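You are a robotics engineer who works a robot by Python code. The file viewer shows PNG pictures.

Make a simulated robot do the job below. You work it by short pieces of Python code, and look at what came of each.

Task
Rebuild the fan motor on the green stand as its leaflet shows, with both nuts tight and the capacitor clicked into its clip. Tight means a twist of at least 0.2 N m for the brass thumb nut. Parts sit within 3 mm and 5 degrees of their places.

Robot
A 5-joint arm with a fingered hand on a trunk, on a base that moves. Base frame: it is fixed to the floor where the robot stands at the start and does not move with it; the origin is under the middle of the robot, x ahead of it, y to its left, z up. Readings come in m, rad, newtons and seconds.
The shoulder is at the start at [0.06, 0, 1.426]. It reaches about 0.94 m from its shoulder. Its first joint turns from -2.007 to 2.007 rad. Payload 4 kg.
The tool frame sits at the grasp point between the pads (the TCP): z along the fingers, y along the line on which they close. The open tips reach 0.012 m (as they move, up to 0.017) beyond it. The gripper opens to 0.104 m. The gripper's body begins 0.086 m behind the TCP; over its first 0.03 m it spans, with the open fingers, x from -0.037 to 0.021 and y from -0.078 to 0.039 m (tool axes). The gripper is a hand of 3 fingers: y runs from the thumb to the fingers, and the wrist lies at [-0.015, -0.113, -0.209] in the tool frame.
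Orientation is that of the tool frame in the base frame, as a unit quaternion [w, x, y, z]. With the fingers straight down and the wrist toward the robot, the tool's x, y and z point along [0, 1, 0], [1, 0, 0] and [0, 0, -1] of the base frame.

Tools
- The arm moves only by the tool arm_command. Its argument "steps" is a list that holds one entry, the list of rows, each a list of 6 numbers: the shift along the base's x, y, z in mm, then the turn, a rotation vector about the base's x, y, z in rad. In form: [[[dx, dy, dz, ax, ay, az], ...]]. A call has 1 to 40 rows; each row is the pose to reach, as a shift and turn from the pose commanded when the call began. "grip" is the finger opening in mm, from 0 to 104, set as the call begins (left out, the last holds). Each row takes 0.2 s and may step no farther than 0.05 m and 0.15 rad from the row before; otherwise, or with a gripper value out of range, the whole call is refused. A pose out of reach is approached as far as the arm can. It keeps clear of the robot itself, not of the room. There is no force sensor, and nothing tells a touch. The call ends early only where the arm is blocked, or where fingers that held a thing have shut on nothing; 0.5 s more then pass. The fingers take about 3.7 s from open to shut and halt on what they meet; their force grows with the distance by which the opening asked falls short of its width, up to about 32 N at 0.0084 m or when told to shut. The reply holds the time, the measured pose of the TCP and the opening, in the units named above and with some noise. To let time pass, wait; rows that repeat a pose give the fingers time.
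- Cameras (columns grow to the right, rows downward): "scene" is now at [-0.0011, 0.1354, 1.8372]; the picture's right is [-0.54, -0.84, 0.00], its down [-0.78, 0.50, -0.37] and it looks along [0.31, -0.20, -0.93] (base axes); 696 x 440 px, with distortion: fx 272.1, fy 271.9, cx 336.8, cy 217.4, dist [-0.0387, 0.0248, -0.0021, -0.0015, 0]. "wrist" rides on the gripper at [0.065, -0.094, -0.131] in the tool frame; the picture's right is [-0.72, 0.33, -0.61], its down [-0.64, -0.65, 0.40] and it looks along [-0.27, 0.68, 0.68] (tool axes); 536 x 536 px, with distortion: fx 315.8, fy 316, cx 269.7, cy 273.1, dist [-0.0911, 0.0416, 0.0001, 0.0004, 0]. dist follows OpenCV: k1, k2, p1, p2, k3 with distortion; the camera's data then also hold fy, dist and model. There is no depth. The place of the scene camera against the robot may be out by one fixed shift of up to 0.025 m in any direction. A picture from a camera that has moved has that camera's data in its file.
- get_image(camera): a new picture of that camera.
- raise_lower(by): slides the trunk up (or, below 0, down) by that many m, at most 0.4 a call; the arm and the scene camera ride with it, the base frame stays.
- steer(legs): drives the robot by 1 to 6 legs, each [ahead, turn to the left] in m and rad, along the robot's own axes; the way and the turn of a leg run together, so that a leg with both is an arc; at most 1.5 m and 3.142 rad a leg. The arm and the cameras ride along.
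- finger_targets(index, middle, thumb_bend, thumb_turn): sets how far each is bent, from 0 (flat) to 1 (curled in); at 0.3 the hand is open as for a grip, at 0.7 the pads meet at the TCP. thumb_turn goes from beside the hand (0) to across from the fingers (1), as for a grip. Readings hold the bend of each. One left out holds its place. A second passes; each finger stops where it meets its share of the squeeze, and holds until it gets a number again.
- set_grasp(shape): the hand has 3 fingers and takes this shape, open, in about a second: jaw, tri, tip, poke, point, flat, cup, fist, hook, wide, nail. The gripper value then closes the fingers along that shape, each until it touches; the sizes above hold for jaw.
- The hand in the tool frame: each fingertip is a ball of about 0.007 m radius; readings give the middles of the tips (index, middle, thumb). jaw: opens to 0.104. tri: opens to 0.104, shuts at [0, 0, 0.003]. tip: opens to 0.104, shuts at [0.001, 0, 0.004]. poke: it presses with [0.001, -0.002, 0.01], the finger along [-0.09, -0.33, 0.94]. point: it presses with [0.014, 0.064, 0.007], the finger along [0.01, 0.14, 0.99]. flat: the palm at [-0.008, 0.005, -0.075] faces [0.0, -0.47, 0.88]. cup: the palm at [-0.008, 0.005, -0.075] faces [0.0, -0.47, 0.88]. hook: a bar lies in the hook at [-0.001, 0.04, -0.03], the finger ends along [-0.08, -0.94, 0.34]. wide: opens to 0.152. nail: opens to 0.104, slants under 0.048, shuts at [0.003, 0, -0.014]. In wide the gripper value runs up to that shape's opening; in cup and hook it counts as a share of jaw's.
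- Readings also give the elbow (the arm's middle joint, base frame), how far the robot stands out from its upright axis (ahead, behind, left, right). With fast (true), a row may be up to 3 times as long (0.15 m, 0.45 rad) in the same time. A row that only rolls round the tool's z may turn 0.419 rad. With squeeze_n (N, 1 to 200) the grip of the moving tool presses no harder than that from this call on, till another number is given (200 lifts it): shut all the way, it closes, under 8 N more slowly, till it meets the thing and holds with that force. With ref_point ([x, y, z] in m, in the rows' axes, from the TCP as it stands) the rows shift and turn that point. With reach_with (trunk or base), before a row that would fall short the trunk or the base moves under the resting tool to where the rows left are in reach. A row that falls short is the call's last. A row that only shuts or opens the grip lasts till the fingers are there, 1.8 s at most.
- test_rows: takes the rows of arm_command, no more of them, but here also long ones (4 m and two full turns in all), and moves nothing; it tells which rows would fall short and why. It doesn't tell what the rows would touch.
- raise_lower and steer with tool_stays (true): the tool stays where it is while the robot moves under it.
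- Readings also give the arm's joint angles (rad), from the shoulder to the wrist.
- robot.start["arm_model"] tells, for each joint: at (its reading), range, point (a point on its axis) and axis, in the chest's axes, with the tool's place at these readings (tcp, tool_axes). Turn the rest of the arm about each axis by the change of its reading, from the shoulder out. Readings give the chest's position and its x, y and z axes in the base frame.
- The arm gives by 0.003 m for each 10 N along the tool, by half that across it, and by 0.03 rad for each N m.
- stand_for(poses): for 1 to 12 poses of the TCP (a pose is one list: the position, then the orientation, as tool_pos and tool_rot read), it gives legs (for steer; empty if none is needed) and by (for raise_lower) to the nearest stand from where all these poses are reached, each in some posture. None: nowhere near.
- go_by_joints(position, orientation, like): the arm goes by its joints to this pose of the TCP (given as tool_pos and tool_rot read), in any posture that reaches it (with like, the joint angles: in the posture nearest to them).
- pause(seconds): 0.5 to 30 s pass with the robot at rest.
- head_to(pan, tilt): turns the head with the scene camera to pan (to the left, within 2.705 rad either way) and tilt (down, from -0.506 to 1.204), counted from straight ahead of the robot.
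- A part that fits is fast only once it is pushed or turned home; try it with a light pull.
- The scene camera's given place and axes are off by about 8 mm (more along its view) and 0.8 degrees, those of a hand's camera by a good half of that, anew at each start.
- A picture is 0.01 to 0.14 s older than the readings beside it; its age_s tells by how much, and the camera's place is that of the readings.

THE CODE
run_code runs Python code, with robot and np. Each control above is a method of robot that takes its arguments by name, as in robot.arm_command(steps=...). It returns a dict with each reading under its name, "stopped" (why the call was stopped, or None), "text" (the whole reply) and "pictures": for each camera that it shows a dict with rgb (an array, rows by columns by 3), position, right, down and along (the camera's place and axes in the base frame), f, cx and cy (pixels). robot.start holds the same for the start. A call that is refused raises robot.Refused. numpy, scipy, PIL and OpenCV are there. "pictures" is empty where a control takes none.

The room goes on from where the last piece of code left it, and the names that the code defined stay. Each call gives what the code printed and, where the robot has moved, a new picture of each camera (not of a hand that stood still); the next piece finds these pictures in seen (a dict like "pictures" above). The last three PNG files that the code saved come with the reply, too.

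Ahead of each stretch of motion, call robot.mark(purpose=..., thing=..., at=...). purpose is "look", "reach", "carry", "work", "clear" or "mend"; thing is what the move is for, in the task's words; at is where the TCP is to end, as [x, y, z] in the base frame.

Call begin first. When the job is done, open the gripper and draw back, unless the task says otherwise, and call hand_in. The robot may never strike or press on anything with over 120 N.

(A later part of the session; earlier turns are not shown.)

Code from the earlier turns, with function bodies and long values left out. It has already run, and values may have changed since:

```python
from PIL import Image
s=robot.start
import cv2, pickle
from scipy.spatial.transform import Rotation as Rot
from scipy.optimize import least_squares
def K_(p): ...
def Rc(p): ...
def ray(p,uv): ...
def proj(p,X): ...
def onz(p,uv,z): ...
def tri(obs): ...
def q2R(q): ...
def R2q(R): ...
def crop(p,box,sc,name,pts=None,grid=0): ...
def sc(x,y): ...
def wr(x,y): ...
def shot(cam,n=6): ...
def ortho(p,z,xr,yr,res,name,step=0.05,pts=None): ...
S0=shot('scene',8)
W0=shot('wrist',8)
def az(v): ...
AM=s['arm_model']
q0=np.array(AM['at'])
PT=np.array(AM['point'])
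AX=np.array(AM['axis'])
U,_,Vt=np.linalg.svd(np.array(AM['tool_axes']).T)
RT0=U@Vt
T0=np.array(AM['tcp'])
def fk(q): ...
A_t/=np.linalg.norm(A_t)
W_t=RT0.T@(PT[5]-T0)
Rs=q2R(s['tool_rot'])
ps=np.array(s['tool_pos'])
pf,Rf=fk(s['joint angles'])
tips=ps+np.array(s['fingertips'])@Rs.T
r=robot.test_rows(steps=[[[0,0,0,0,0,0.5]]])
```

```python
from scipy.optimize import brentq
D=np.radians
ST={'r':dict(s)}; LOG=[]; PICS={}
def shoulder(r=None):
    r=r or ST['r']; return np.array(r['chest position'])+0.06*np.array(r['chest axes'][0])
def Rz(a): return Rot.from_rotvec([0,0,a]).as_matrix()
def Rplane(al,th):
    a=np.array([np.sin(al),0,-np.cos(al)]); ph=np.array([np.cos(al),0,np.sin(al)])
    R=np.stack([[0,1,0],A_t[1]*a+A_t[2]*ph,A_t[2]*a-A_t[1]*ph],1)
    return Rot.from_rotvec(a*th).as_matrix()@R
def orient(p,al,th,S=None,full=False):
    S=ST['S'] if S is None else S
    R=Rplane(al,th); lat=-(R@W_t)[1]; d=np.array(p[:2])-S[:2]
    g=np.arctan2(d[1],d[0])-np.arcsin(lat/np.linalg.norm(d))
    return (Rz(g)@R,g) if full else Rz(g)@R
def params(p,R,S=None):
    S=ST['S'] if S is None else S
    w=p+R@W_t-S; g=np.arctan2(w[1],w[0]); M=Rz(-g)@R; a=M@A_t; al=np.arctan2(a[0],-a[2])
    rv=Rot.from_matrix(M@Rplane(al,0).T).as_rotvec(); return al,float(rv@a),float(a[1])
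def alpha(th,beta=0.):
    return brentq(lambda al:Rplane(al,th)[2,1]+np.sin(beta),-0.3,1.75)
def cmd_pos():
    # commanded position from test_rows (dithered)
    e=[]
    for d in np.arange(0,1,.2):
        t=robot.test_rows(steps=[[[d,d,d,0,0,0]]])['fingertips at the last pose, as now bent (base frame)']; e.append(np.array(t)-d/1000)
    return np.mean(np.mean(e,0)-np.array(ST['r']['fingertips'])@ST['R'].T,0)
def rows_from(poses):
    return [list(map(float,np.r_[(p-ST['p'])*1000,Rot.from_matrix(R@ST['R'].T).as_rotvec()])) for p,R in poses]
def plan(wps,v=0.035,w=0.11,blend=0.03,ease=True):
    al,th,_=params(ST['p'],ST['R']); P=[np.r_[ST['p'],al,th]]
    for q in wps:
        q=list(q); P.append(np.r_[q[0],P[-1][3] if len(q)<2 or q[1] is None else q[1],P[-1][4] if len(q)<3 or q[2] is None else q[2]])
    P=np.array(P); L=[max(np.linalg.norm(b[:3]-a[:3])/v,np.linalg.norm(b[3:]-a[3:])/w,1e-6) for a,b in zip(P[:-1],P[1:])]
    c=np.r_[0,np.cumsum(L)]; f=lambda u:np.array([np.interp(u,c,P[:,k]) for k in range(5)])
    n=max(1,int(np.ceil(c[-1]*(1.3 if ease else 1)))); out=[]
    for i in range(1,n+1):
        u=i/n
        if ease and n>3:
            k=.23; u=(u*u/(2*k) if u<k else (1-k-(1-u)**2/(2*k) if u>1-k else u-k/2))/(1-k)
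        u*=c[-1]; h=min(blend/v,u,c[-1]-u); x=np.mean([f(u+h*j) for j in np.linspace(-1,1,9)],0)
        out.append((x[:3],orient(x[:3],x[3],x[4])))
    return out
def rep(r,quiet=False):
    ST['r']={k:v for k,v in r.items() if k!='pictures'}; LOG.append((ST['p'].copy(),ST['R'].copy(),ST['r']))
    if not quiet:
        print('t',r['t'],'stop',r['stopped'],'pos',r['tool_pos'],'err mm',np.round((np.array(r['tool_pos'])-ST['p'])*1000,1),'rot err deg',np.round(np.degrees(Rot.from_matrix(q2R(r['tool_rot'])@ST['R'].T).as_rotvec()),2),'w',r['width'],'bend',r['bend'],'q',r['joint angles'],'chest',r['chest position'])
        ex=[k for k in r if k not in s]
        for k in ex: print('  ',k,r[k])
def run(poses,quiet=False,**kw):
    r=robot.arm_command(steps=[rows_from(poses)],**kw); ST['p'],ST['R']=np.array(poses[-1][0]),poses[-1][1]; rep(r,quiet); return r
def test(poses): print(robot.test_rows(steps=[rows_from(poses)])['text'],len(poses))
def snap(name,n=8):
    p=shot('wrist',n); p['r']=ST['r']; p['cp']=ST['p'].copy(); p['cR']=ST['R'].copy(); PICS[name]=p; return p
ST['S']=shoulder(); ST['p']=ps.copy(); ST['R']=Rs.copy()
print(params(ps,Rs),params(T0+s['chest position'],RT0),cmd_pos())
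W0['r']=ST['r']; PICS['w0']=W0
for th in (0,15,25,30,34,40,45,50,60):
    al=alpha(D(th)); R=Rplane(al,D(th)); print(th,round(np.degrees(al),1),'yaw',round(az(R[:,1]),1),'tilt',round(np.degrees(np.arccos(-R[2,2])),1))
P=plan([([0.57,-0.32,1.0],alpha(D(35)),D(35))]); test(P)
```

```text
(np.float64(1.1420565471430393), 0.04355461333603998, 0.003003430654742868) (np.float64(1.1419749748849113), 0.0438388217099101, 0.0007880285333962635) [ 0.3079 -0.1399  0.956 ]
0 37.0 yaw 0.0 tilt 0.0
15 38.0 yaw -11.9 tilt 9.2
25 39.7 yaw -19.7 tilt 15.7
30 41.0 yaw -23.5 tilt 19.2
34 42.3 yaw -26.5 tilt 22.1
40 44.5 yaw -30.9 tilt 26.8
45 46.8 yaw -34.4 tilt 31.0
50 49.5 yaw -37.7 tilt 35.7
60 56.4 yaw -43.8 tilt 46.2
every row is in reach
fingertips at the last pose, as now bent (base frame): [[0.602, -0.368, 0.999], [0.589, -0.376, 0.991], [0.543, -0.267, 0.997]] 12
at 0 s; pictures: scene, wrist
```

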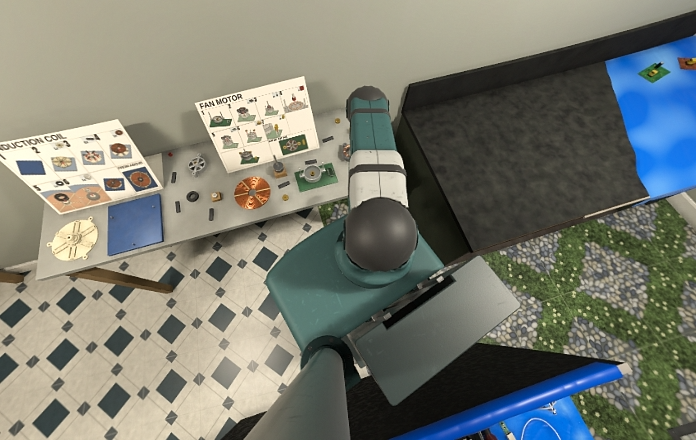

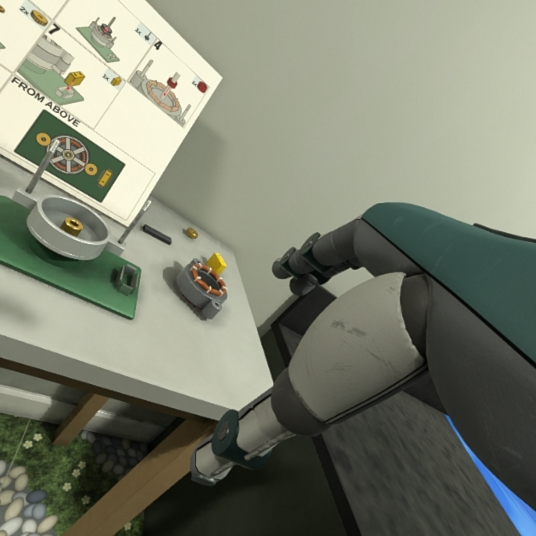

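```python
ST['S']=np.array([0.06,0,1.426]); ST['p']=np.array([0.308,-0.14,0.956]); ST['R']=RT0.copy()
robot.mark(purpose='reach',thing='stator',at=[0.583,-0.328,0.79])
r=run(plan([([0.565,-0.315,1.0],alpha(D(35)),D(35))]))
p=snap('w1'); S1=shot('scene',4)
print(r['text']); print(cmd_pos())
crop(p,(0,0,536,536),2,'a.png',grid=50);
```

```text
t 2.8 stop None pos [0.5654, -0.3139, 0.9999] err mm [ 0.4  1.1 -0.1] rot err deg [ 0.44  0.15 -0.15] w 0.1034 bend [0.3, 0.3, 0.3, 0.97] q [0.613, 1.173, 0.0, 1.721, 0.0, -0.49, 0.614] chest [-0.0003, 0.0003, 1.4249]
   joints allow a turn about the tool's z of [0.0, 0.0]
t: 2.8
tool_pos: [0.5654, -0.3139, 0.9999]
tool_rot: [-0.051, 0.952, 0.232, 0.192]
width: 0.1034
shape: jaw
bend: [0.3, 0.3, 0.3, 0.97]
fingertips: [[0.0056, 0.0577, 0.0027], [-0.0108, 0.0592, 0.0042], [0.0, -0.0588, 0.0028]]
joint angles: [0.613, 1.173, 0.0, 1.721, 0.0, -0.49, 0.614]
elbow: [0.3279, -0.1869, 1.5245]
joints allow a turn about the tool's z of: [0.0, 0.0]
trunk travel left (down, up): [-0.939, 0.051]
robot x, y, heading: [0.0001, 0.0016, 0.003]
stands out: [0.609, 0.286, 0.326, 0.397]
chest position: [-0.0003, 0.0003, 1.4249]
chest axes: [[1.0, 0.0, -0.0001], [0.0, 1.0, 0.0], [0.0001, 0.0, 1.0]]
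head pan, tilt: [-0.567, 1.19]
[ 0.565  -0.315   1.0001]
at 3 s; pictures: scene, wrist, a.png
```

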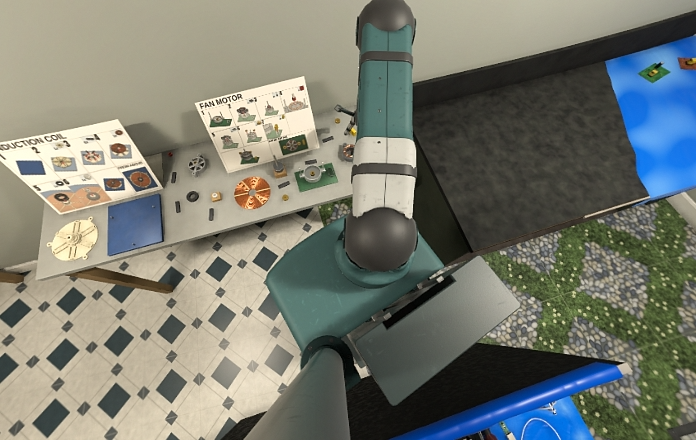

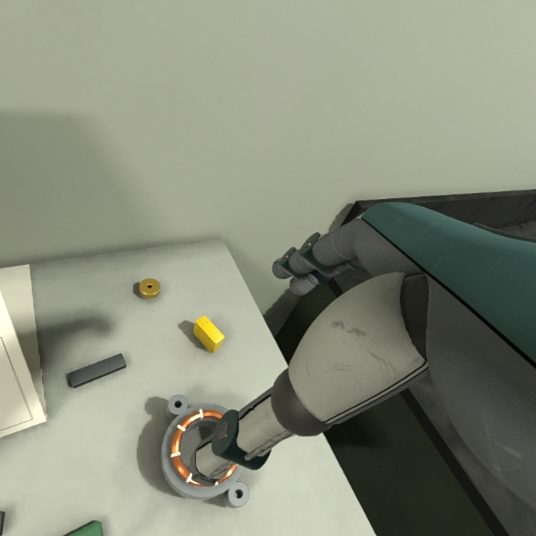

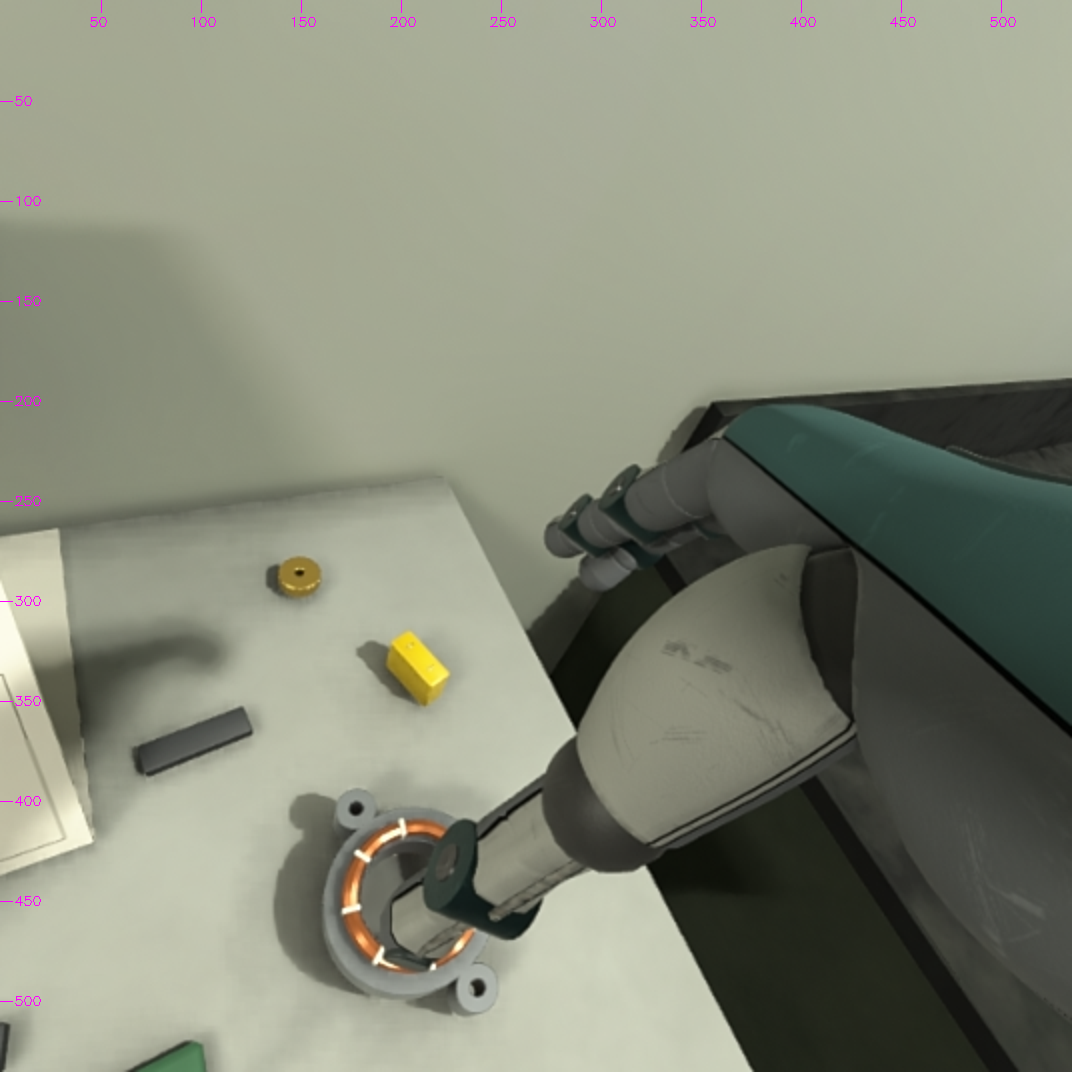

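```python
p=PICS['w1']
for n,a,b in [('far hole',(197.6,261.5),(177.6,403.6)),('near hole',(216.2,303.7),(238.6,493.5)),('nut',(192.7,231.3),(149.4,286))]:
    print(n,tri([(W0,a),(p,b)]))
def chk(p):
    r=p['r']; pf,Rf=fk(r['joint angles']); Cx=np.array(r['chest axes']).T; pf=Cx@pf+r['chest position']; Rf=Cx@Rf
    Rr=q2R(r['tool_rot'])
    print('fk-read',np.round((pf-r['tool_pos'])*1000,1),np.degrees(Rot.from_matrix(Rf@Rr.T).as_rotvec()).round(2),'fk-cmd',np.round((pf-p['cp'])*1000,1),np.degrees(Rot.from_matrix(Rf@p['cR'].T).as_rotvec()).round(2))
    print('  cam in read tool',Rr.T@(p['position']-r['tool_pos']),np.degrees(Rot.from_matrix(Rr.T@Rc(p)).as_rotvec()).round(2))
    print('  cam in fk tool',Rf.T@(p['position']-pf),np.degrees(Rot.from_matrix(Rf.T@Rc(p)).as_rotvec()).round(2))
W0['cp']=np.array([0.308,-0.14,0.956]);W0['cR']=RT0
def trunk(by,stay=False):
    r=robot.raise_lower(by=by,tool_stays=stay) if stay else robot.raise_lower(by=by)
    ST['S'][2]+=by
    if not stay: ST['p']=ST['p']+[0,0,by]
    rep(r); c=cmd_pos(); print('cmd',c,ST['p']); return r
r=trunk(-0.13)
p=snap('w2'); S2=shot('scene',4)
for k in PICS: chk(PICS[k])
crop(p,(0,0,536,536),2,'a.png',grid=50);
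```

```text
far hole (array([ 0.5967, -0.2958,  0.8245]), [array([-0.7, -0.6]), array([ 1.5, -0. ])])
near hole (array([ 0.5003, -0.294 ,  0.8264]), [array([-0.6, -0.3]), array([ 1., -0.])])
nut (array([ 0.7446, -0.3504,  0.8039]), [array([-0.7, -0.7]), array([1.6, 0.2])])
t 5.0 stop None pos [0.5654, -0.3149, 0.8714] err mm [0.4 0.1 1.4] rot err deg [ 0.31  0.12 -0.06] w 0.1034 bend [0.3, 0.3, 0.3, 0.97] q [0.613, 1.171, 0.0, 1.724, 0.0, -0.494, 0.613] chest [0.0002, -0.0011, 1.2962]
cmd [ 0.564  -0.315   0.8705] [ 0.565 -0.315  0.87 ]
fk-read [-0.4  0.2 -1.8] [-0.09 -0.05 -0.03] fk-cmd [ 0.   0.2 -1.1] [-0.06 -0.07  0.03]
  cam in read tool [ 0.0653 -0.0939 -0.1316] [-38.99  47.83 134.48]
  cam in fk tool [ 0.0654 -0.0925 -0.1332] [-38.9   47.74 134.54]
fk-read [-1.2 -0.6 -0.4] [-0.13  0.07  0.  ] fk-cmd [-0.8  0.5 -0.5] [ 0.3   0.22 -0.15]
  cam in read tool [ 0.0638 -0.0945 -0.1327] [-38.95  47.98 134.2 ]
  cam in fk tool [ 0.065  -0.0943 -0.1328] [-38.8   47.93 134.32]
fk-read [-0.7 -1.   0.3] [-0.13 -0.02 -0.04] fk-cmd [-0.3 -0.9  1.7] [ 0.18  0.1  -0.1 ]
  cam in read tool [ 0.0642 -0.0945 -0.1313] [-39.02  48.1  134.26]
  cam in fk tool [ 0.065  -0.0948 -0.1309] [-38.93  47.96 134.32]
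at 5 s; pictures: scene, wrist, a.png
```

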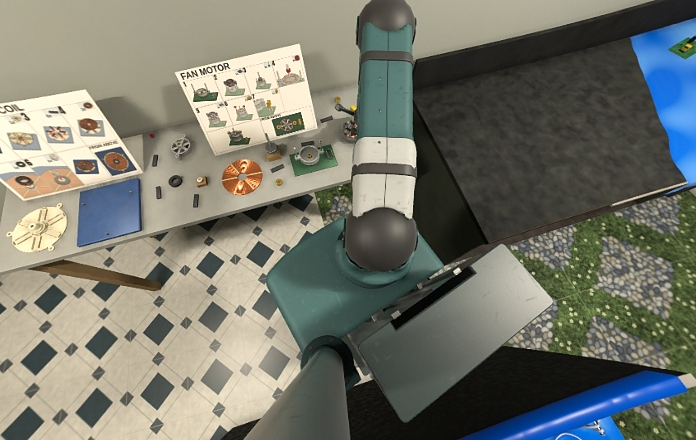

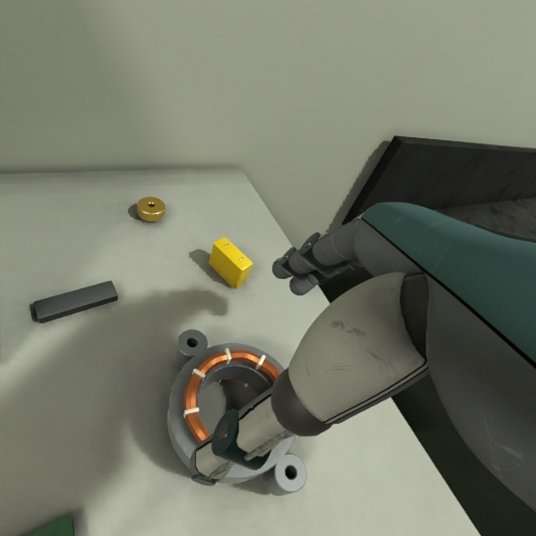

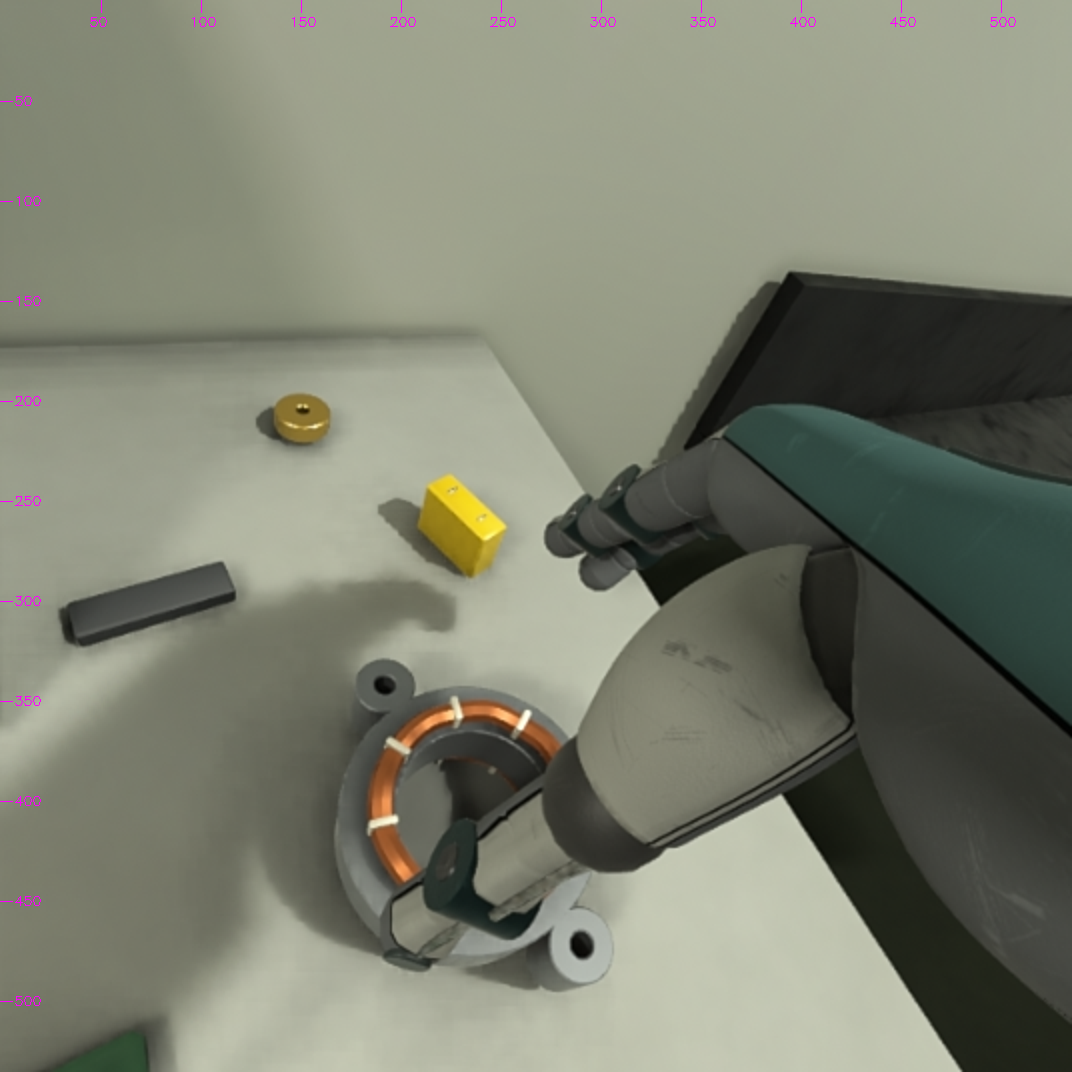

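```python
def tiles(items,name,half=14,sc=12,cols=4):
    ims=[]
    for it in items:
        p=PICS[it[0]] if isinstance(it[0],str) else it[0]; u,v=it[1]; x0=int(round(u))-half;y0=int(round(v))-half
        im=crop(p,(x0,y0,x0+2*half+1,y0+2*half+1),sc,None,grid=5 if half<20 else 10)
        c=(int(round((u-x0+.5)*sc-.5)),int(round((v-y0+.5)*sc-.5))); cv2.drawMarker(im,c,(255,0,0),cv2.MARKER_CROSS,9,1)
        ims.append(np.pad(im,((2,2),(2,2),(0,0))))
    while len(ims)%cols: ims.append(ims[0]*0)
    Image.fromarray(np.vstack([np.hstack(ims[i:i+cols]) for i in range(0,len(ims),cols)])).save(name)
from scipy.ndimage import map_coordinates, gaussian_filter1d
def samp(p,uv):
    uv=np.asarray(uv); return np.stack([map_coordinates(p['rgb'][...,c].astype(float),[uv[...,1],uv[...,0]],order=3,mode='nearest') for c in range(3)],-1)
def blob(p,uv,rmin,rmax,it=3):
    p=PICS[p] if isinstance(p,str) else p; c=np.array(uv,float)
    for _ in range(it):
        a=np.linspace(0,2*np.pi,40,endpoint=False); d=np.stack([np.cos(a),np.sin(a)],1); rr=np.arange(rmin,rmax,.1)
        g=np.linalg.norm(gaussian_filter1d(samp(p,c+d[:,None]*rr[None,:,None]),3,axis=1,order=1),axis=2)
        e=c+d*rr[g.argmax(1)][:,None]; el=cv2.fitEllipse(e.astype(np.float32)); c=np.array(el[0])
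    return c,np.round(el[1],1)
OBS={}
def ob(n,pic,uv): OBS.setdefault(n,{})[pic]=np.array(uv,float)
for n,pic,uv,a,b in [('sA','w1',(177.6,403.6),2,6),('sB','w1',(238.6,493.5),2,7),('sA','w2',(192.3,342),3,8),('sB','w2',(290.5,472),4,10),('nutF','w1',(149.4,286),1,4),('nutF','w2',(151,204.2),1.2,5)]:
    c,e=blob(pic,uv,a,b); print(n,pic,c,e); ob(n,pic,c)
ob('sA','w0',(197.6,261.5));ob('sB','w0',(216.2,303.7));ob('nutF','w0',(192.7,231.3))
ob('cap1','w0',(214.3,251.7));ob('cap2','w0',(219.5,253.2));ob('cap3','w0',(226.3,265.7));ob('cap4','w0',(220.5,264))
ob('cap1','w2',(213,241));ob('cap2','w2',(225,236.5));ob('cap3','w2',(253,263));ob('cap4','w2',(240.5,269))
ob('cap1','w1',(195,319.5));ob('cap2','w1',(204,315));ob('cap3','w1',(224,337));ob('cap4','w1',(215,342.5))
ob('stFR','w0',(141.3,268.5));ob('stFR','w1',(100,519));ob('stFR','w2',(71,513))
tiles([(k,v) for n in OBS for k,v in sorted(OBS[n].items())][:12],'a.png',cols=3,sc=11)
tiles([(k,v) for n in OBS for k,v in sorted(OBS[n].items())][12:],'b.png',cols=3,sc=11)
for n in OBS: print(n,tri([(PICS[k],v) for k,v in sorted(OBS[n].items())]))
crop(PICS['w2'],(260,220,380,310),10,'c.png',grid=10);
```

```text
sA w1 [177.6456 403.851 ] [6.8 7.3]
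sB w1 [238.7434 493.2294] [6.9 9.4]
sA w2 [191.8629 342.1687] [ 9. 11.]
sB w2 [290.4866 472.1871] [11.7 14.2]
nutF w1 [149.3313 286.0073] [3.1 4.3]
nutF w2 [151.3559 204.3458] [4.7 6.3]
sA (array([ 0.5975, -0.2966,  0.8244]), [array([-0.5, -0.7]), array([ 1.6, -1.4]), array([-0.3,  2.4])])
sB (array([ 0.5009, -0.2952,  0.8261]), [array([-0.2, -0.3]), array([ 1.4, -1.5]), array([-1.3,  2.4])])
nutF (array([ 0.7459, -0.3511,  0.8047]), [array([-0.4, -1.2]), array([ 1.6, -1.1]), array([0.1, 2.9])])
cap1 (array([ 0.6688, -0.3665,  0.8194]), [array([-0.5, -0.9]), array([ 1.6, -1.3]), array([-0.2,  2.7])])
cap2 (array([ 0.6672, -0.3777,  0.8217]), [array([-0.4, -0.8]), array([ 1.5, -1.1]), array([-0.4,  2.4])])
cap3 (array([ 0.6314, -0.3805,  0.8211]), [array([-0.1, -0.7]), array([ 1.3, -1.4]), array([-0.8,  2.7])])
cap4 (array([ 0.6325, -0.3683,  0.8189]), [array([-0. , -0.6]), array([ 1. , -1.5]), array([-0.6,  2.8])])
stFR (array([ 0.56  , -0.2013,  0.8027]), [array([-1.4, -1.4]), array([ 3.4, -1.8]), array([0. , 2.2])])
at 5 s; pictures: a.png, b.png, c.png
```

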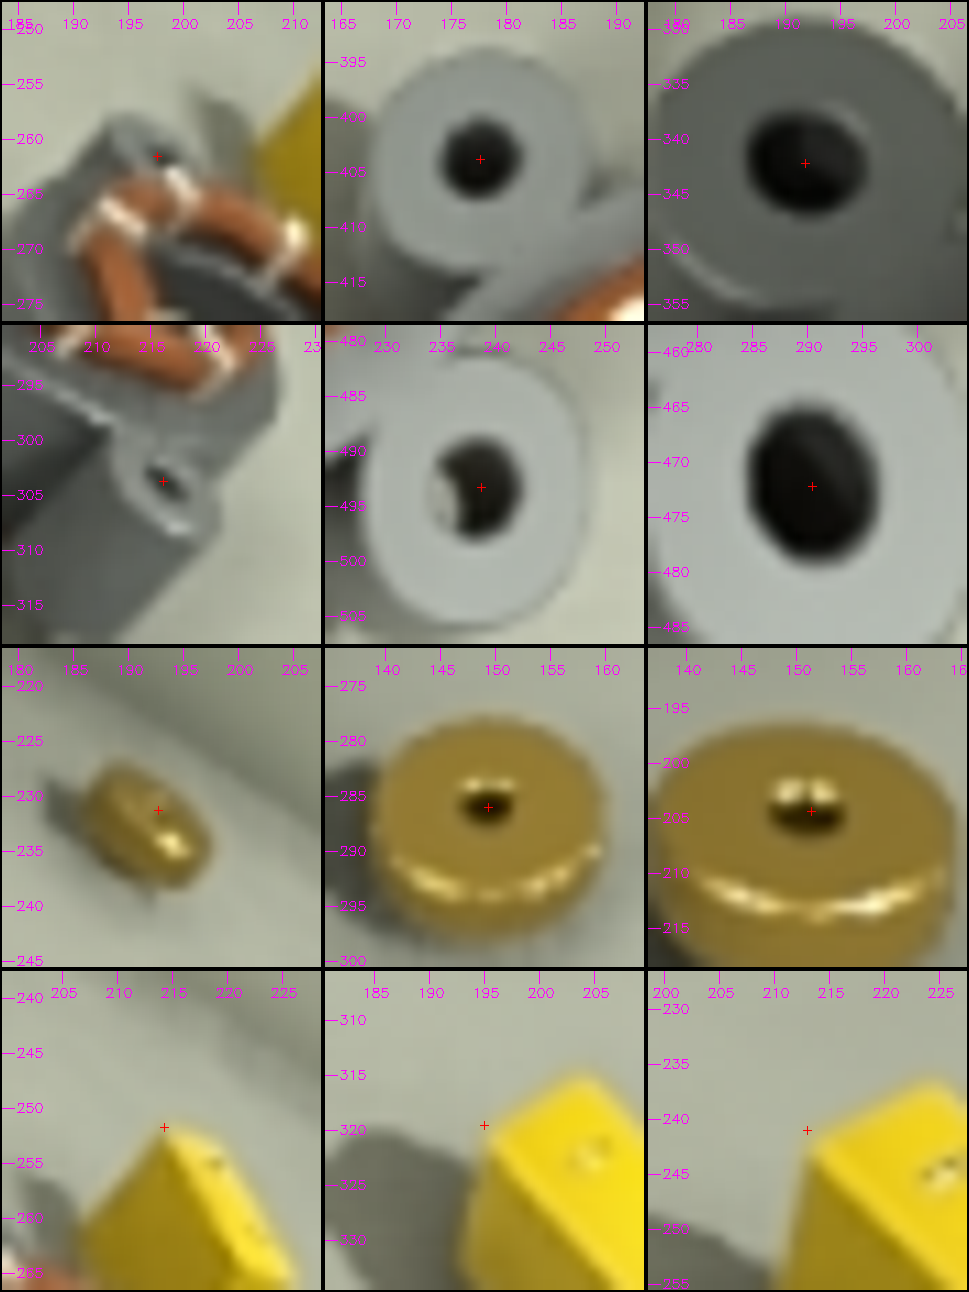

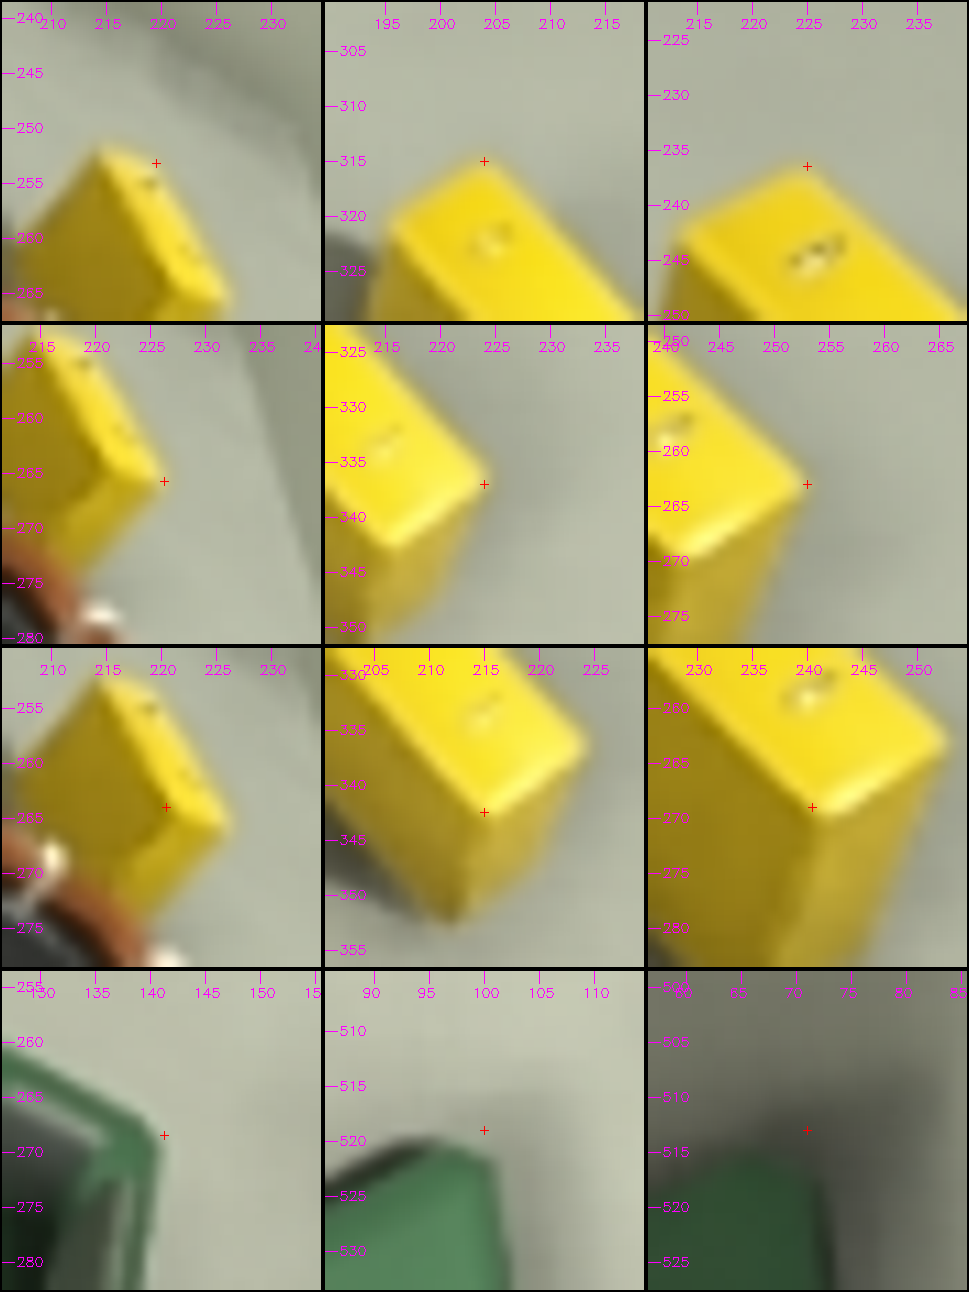

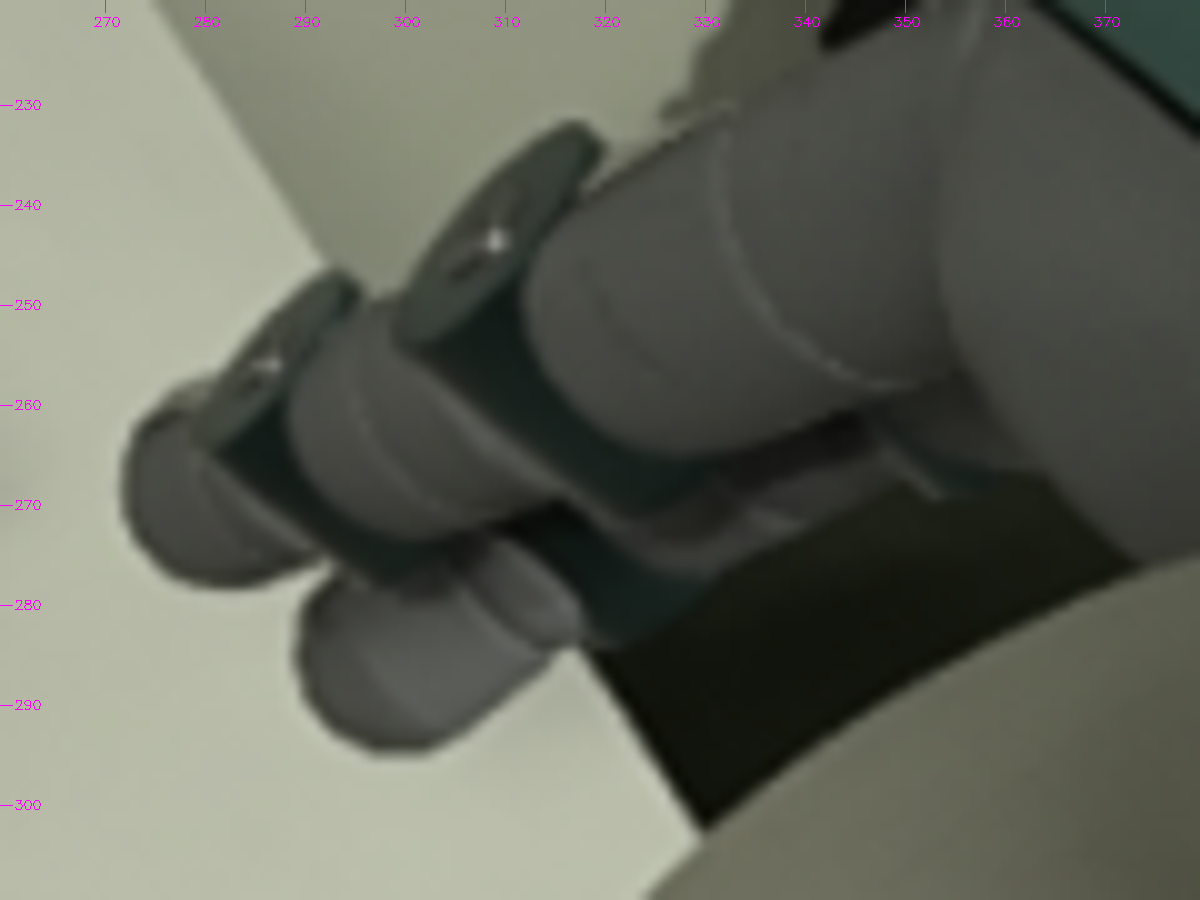

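```python
ob('sB','w1',(238.0,493.2)); ob('nutF','w1',(149.3,285.3)); ob('nutF','w2',(151.0,203.9)); ob('nutF','w0',(192.9,231.3))
for n in ('cap1','cap2','cap3','cap4','stFR'): OBS.pop(n)
ob('capT1','w0',(218.9,255.1));ob('capT1','w1',(204.7,322.3));ob('capT1','w2',(225.8,244.6))
ob('capT2','w0',(222.4,261.3));ob('capT2','w1',(215.0,333.2));ob('capT2','w2',(240.3,258.6))
ob('cap4','w0',(221.0,264.4));ob('cap4','w1',(215.2,343));ob('cap4','w2',(241.7,270.2))
def nominal():
    ts=[];Rs_=[]
    for p in PICS.values():
        r=p['r']; Rr=q2R(r['tool_rot']); ts.append(Rr.T@(p['position']-r['tool_pos'])); Rs_.append(Rr.T@Rc(p))
    return np.mean(ts,0),Rot.from_matrix(Rs_).mean().as_matrix()
TN=np.array([0.0648,-0.0943,-0.1313]); RN=nominal()[1]
def toolpose(p):
    R=Rc(p)@RN.T; return p['position']-R@TN,R
def mkcam(p,pos,R):
    q=dict(p); q['position']=pos; q['right'],q['down'],q['along']=R.T; return q
HE=np.zeros(6)
def cam(p,he=None,d=None):
    p=PICS[p] if isinstance(p,str) else p
    he=HE if he is None else he; R=Rc(p); pos=p['position']+R@he[:3]; R=R@Rot.from_rotvec(he[3:]).as_matrix()
    if d is not None: pos=pos+d[:3]; R=Rot.from_rotvec(d[3:]).as_matrix()@R
    return mkcam(p,pos,R)
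def tcam(p,he=None):
    p=PICS[p] if isinstance(p,str) else p
    he=HE if he is None else he; return mkcam(p,TN+RN@he[:3],RN@Rot.from_rotvec(he[3:]).as_matrix())
TIPS=[(np.array([0.0056,0.0577,0.0027]),(282,268)),(np.array([-0.0108,0.0592,0.0042]),(299.3,284.8))]
SAMEZ=[('sA','sB'),('capT1','capT2')]; VERT=[]
def BA(sp=0.0003,sr=0.0006,tipw=1/1.5,names=None,verbose=True):
    names=names or [n for n in OBS if len(OBS[n])>1]; pics=sorted({k for n in names for k in OBS[n]})
    x0=np.r_[HE,np.zeros(6*len(pics)),np.concatenate([tri([(cam(k),v) for k,v in OBS[n].items()])[0] for n in names])]
    def un(x): return x[:6],dict(zip(pics,x[6:6+6*len(pics)].reshape(-1,6))),dict(zip(names,x[6+6*len(pics):].reshape(-1,3)))
    def f(x):
        he,ds,X=un(x); res=[he[:3]/0.004,he[3:]/0.007]
        for k in pics:
            ns=[n for n in names if k in OBS[n]]; c=cam(k,he,ds[k])
            res+=[(proj(c,[X[n] for n in ns])-[OBS[n][k] for n in ns]).ravel()/0.3,ds[k][:3]/sp,ds[k][3:]/sr]
        res.append((proj(tcam('w0',he),[t for t,u in TIPS])-[u for t,u in TIPS]).ravel()*tipw)
        for a,b in SAMEZ:
            if a in X and b in X: res.append([(X[a][2]-X[b][2])/0.0001])
        for a,b in VERT:
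            if a in X and b in X: res.append((X[a][:2]-X[b][:2])/0.0001)
        return np.concatenate(res)
    o=least_squares(f,x0,x_scale=0.001,loss='soft_l1',f_scale=2); he,ds,X=un(o.x); C=np.linalg.inv(o.jac.T@o.jac); sd=np.sqrt(np.diag(C))
    print('cost',round(o.cost,1),len(o.fun)-len(x0),'he mm',(he[:3]*1000).round(1),'deg',np.degrees(he[3:]).round(2),'sd',(sd[:3]*1000).round(1),np.degrees(sd[3:6]).round(2),'tips',(proj(tcam('w0',he),[t for t,u in TIPS])-[u for t,u in TIPS]).ravel().round(1))
    if verbose:
        for k in pics: print(k,(ds[k][:3]*1000).round(2),np.degrees(ds[k][3:]).round(3))
        for n in names: print(n,X[n],{k:list((proj(cam(k,he,ds[k]),X[n])[0]-v).round(1).tolist()) for k,v in OBS[n].items()})
    return he,ds,X
BA(tipw=0.0)
he,ds,X=BA()
print(proj(tcam('w0',he),[0,-0.0588,0.0028]))
```

```text
cost 5.9 24 he mm [ 1.  -0.   1.2] deg [ 0.64  0.52 -0.08] sd [3.5 2.7 3.2] [0.2  0.21 0.23] tips [-2.3 -2.  -3.4 -3.6]
w0 [ 0.01 -0.    0.01] [ 0.    -0.002  0.   ]
w1 [-0.01 -0.13  0.03] [-0.008  0.002  0.012]
w2 [-0.    0.13 -0.04] [ 0.004 -0.001 -0.012]
sA [ 0.5965 -0.299   0.8325] {'w1': [-0.1, 0.1], 'w2': [0.0, -0.1], 'w0': [0.1, 0.0]}
sB [ 0.5025 -0.2982  0.8325] {'w1': [0.4, -0.2], 'w2': [-0.2, 0.1], 'w0': [-0.1, -0.1]}
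nutF [ 0.742  -0.3527  0.8148] {'w1': [-0.0, -0.1], 'w2': [0.0, 0.1], 'w0': [0.0, -0.1]}
capT1 [ 0.6564 -0.3733  0.8307] {'w0': [-0.2, 0.0], 'w1': [-0.2, -0.1], 'w2': [0.2, 0.0]}
capT2 [ 0.6384 -0.3747  0.8307] {'w0': [0.0, 0.1], 'w1': [-0.2, 0.2], 'w2': [0.1, -0.2]}
cap4 [ 0.6292 -0.369   0.8286] {'w0': [0.1, 0.0], 'w1': [0.1, -0.0], 'w2': [-0.1, 0.0]}
cost 6.7 24 he mm [-1.1 -1.9  2.2] deg [ 0.59  0.6  -0.03] sd [0.9 1.  2.6] [0.16 0.15 0.21] tips [ 0.5  0.6 -0.7 -1.1]
w0 [-0.   -0.03  0.01] [-0.001 -0.001 -0.003]
w1 [ 0.03 -0.11  0.04] [-0.008 -0.001  0.014]
w2 [-0.02  0.14 -0.05] [ 0.005 -0.001 -0.013]
sA [ 0.5993 -0.2991  0.8321] {'w1': [-0.1, 0.1], 'w2': [0.0, -0.0], 'w0': [0.1, 0.0]}
sB [ 0.5052 -0.2981  0.8321] {'w1': [0.4, -0.2], 'w2': [-0.2, 0.1], 'w0': [-0.0, -0.1]}
nutF [ 0.7446 -0.3529  0.8145] {'w1': [-0.0, -0.1], 'w2': [0.0, 0.1], 'w0': [0.0, -0.1]}
capT1 [ 0.659  -0.3734  0.8304] {'w0': [-0.2, 0.0], 'w1': [-0.2, -0.1], 'w2': [0.2, 0.0]}
capT2 [ 0.6411 -0.3748  0.8304] {'w0': [0.0, 0.1], 'w1': [-0.2, 0.2], 'w2': [0.1, -0.2]}
cap4 [ 0.6319 -0.3691  0.8282] {'w0': [0.1, 0.0], 'w1': [0.1, -0.0], 'w2': [-0.1, 0.0]}
[[211.1899 452.9884]]
at 5 s; pictures: none, as the robot has not moved
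```

```python
HE=he.copy()
def circ(c,r,n=72,R=np.eye(3),a0=0,a1=360):
    a=D(np.linspace(a0,a1,n)); return np.array(c)+(np.stack([r*np.cos(a),r*np.sin(a),0*a],1))@R.T
def over(k,P,box,sc,name=None,c=None):
    c=c or cam(k); return crop(c,box,sc,name,pts=proj(c,np.vstack(P)),grid=20)
cs=(X['sA']+X['sB'])/2; dz=np.array([0,0,1.])
M=[circ(cs,.0375),circ(cs-.026*dz,.0375),circ(cs,.0215)]+[circ(X[n]-h*dz,r_,24) for n in('sA','sB') for h,r_ in((0,.0085),(.026,.0085),(0,.0032))]
over('w2',M,(150,310,330,510),6,'a.png'); over('w0',M,(165,245,240,330),12,'b.png')
c0=cam('w0')
for z in (0.85,0.855,0.86):
    a=onz(c0,(28,191.5),z);b=onz(c0,(119.3,242),z);print('studs',a,b,np.linalg.norm(a-b),az(a-b))
```

```text
studs [ 0.5603 -0.0553  0.85  ] [ 0.5349 -0.1476  0.85  ] 0.0956667375551659 74.60098765315317
studs [ 0.551 -0.054  0.855] [ 0.5263 -0.1437  0.855 ] 0.09301480484202687 74.60098765315311
studs [ 0.5417 -0.0527  0.86  ] [ 0.5177 -0.1398  0.86  ] 0.09036287212888783 74.60098765315314
at 5 s; pictures: a.png, b.png
```

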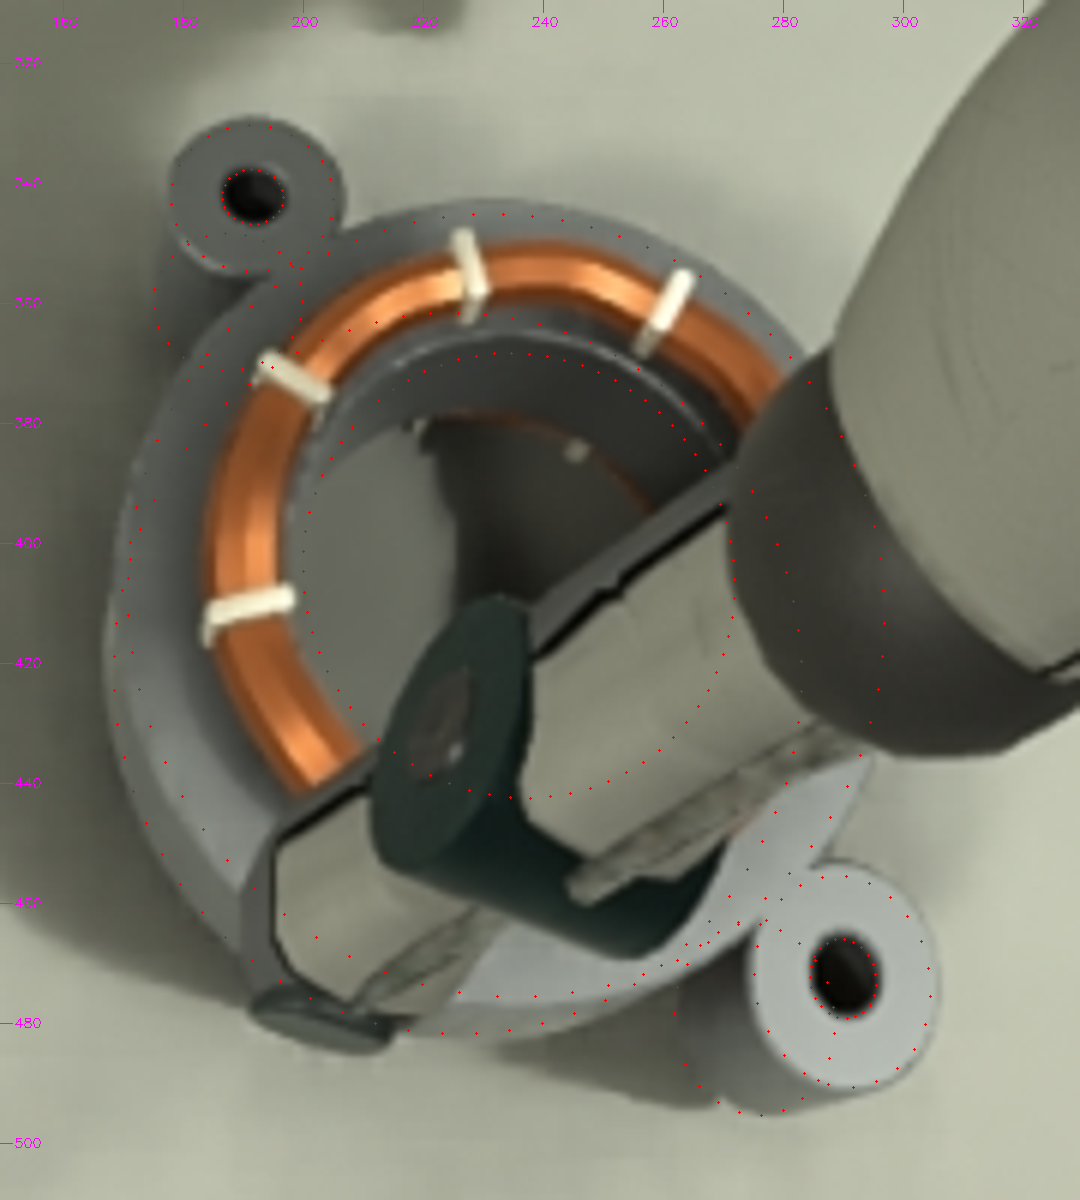

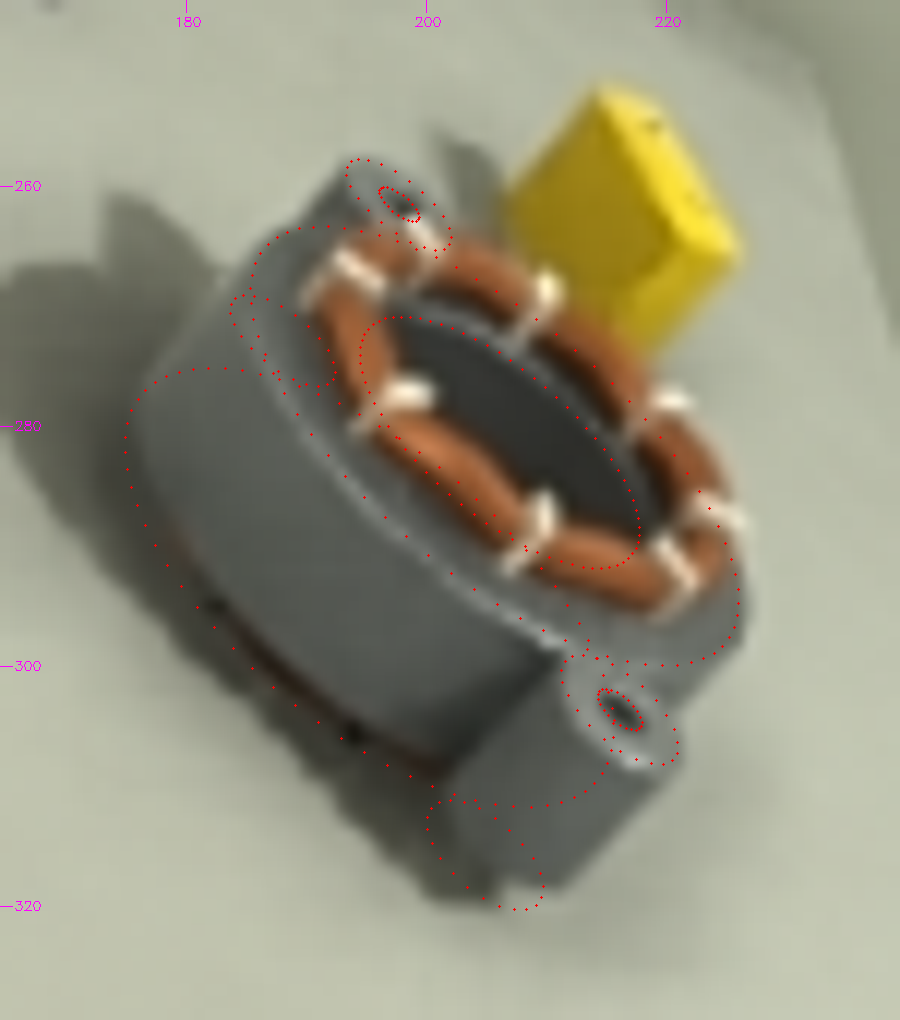

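```python
def sync(n=25,apply=True):
    e=[]
    for d in (np.arange(n)+.5)/n:
        t=robot.test_rows(steps=[[[d,d,d,0,0,0]]])['fingertips at the last pose, as now bent (base frame)']; e.append(np.array(t)-d/1000)
    E=np.mean(e,0); F=np.array(ST['r']['fingertips'])
    def f(x):
        R=Rot.from_rotvec(x[3:]).as_matrix()@ST['R']; p=ST['p']+x[:3]
        return np.r_[((p+F@R.T)-E).ravel()/0.00004,x[3:]/0.01,params(p,R)[2]/0.001]
    o=least_squares(f,np.zeros(6),x_scale=.001); print('sync mm',(o.x[:3]*1000).round(2),'deg',np.degrees(o.x[3:]).round(2),'cost',round(o.cost,1))
    if apply: ST['p']=ST['p']+o.x[:3]; ST['R']=Rot.from_rotvec(o.x[3:]).as_matrix()@ST['R']
sync()
def tcp_for(pt_tool,target,al,th):
    p=np.array(target,float)
    for _ in range(6): p=np.array(target)-orient(p,al,th)@pt_tool
    return p
def err(k):
    p=PICS[k]; a,R=toolpose(p); print(k,'true-cmd mm',((a-p['cp'])*1000).round(2),'deg',np.degrees(Rot.from_matrix(R@p['cR'].T).as_rotvec()).round(2))
GS=np.array([-0.0013,0,0.006]); th=D(35); al=alpha(th)
g=tcp_for(GS,[cs[0],cs[1],0.820],al,th); print(g)
robot.mark(purpose='reach',thing='stator',at=g.tolist())
r=run(plan([(g+[0,0,0.032],al,th),(g,)],v=0.014,blend=0.008))
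p=snap('w3')
for k in PICS: err(k)
crop(p,(100,150,450,536),3,'a.png',grid=20);
```

```text
sync mm [-1.05 -0.    0.61] deg [0.03 0.66 0.2 ] cost 143.8
[ 0.5512 -0.2991  0.826 ]
t 6.5 stop None pos [0.5509, -0.2987, 0.8247] err mm [-0.3  0.4 -1.3] rot err deg [-0.02 -0.7  -0.31] w 0.1034 bend [0.3, 0.3, 0.3, 0.97] q [0.604, 1.288, 0.0, 1.7, 0.0, -0.6, 0.62] chest [0.0002, -0.001, 1.2962]
   joints allow a turn about the tool's z of [0.0, 0.0]
w0 true-cmd mm [0.55 0.34 0.8 ] deg [ 0.17  0.02 -0.05]
w1 true-cmd mm [-0.87  0.57  0.85] deg [ 0.39  0.16 -0.05]
w2 true-cmd mm [-0.09 -0.21  1.38] deg [ 0.21  0.08 -0.07]
w3 true-cmd mm [ 1.06  0.14 -0.07] deg [ 0.   -0.66 -0.32]
at 7 s; pictures: scene, wrist, a.png
```

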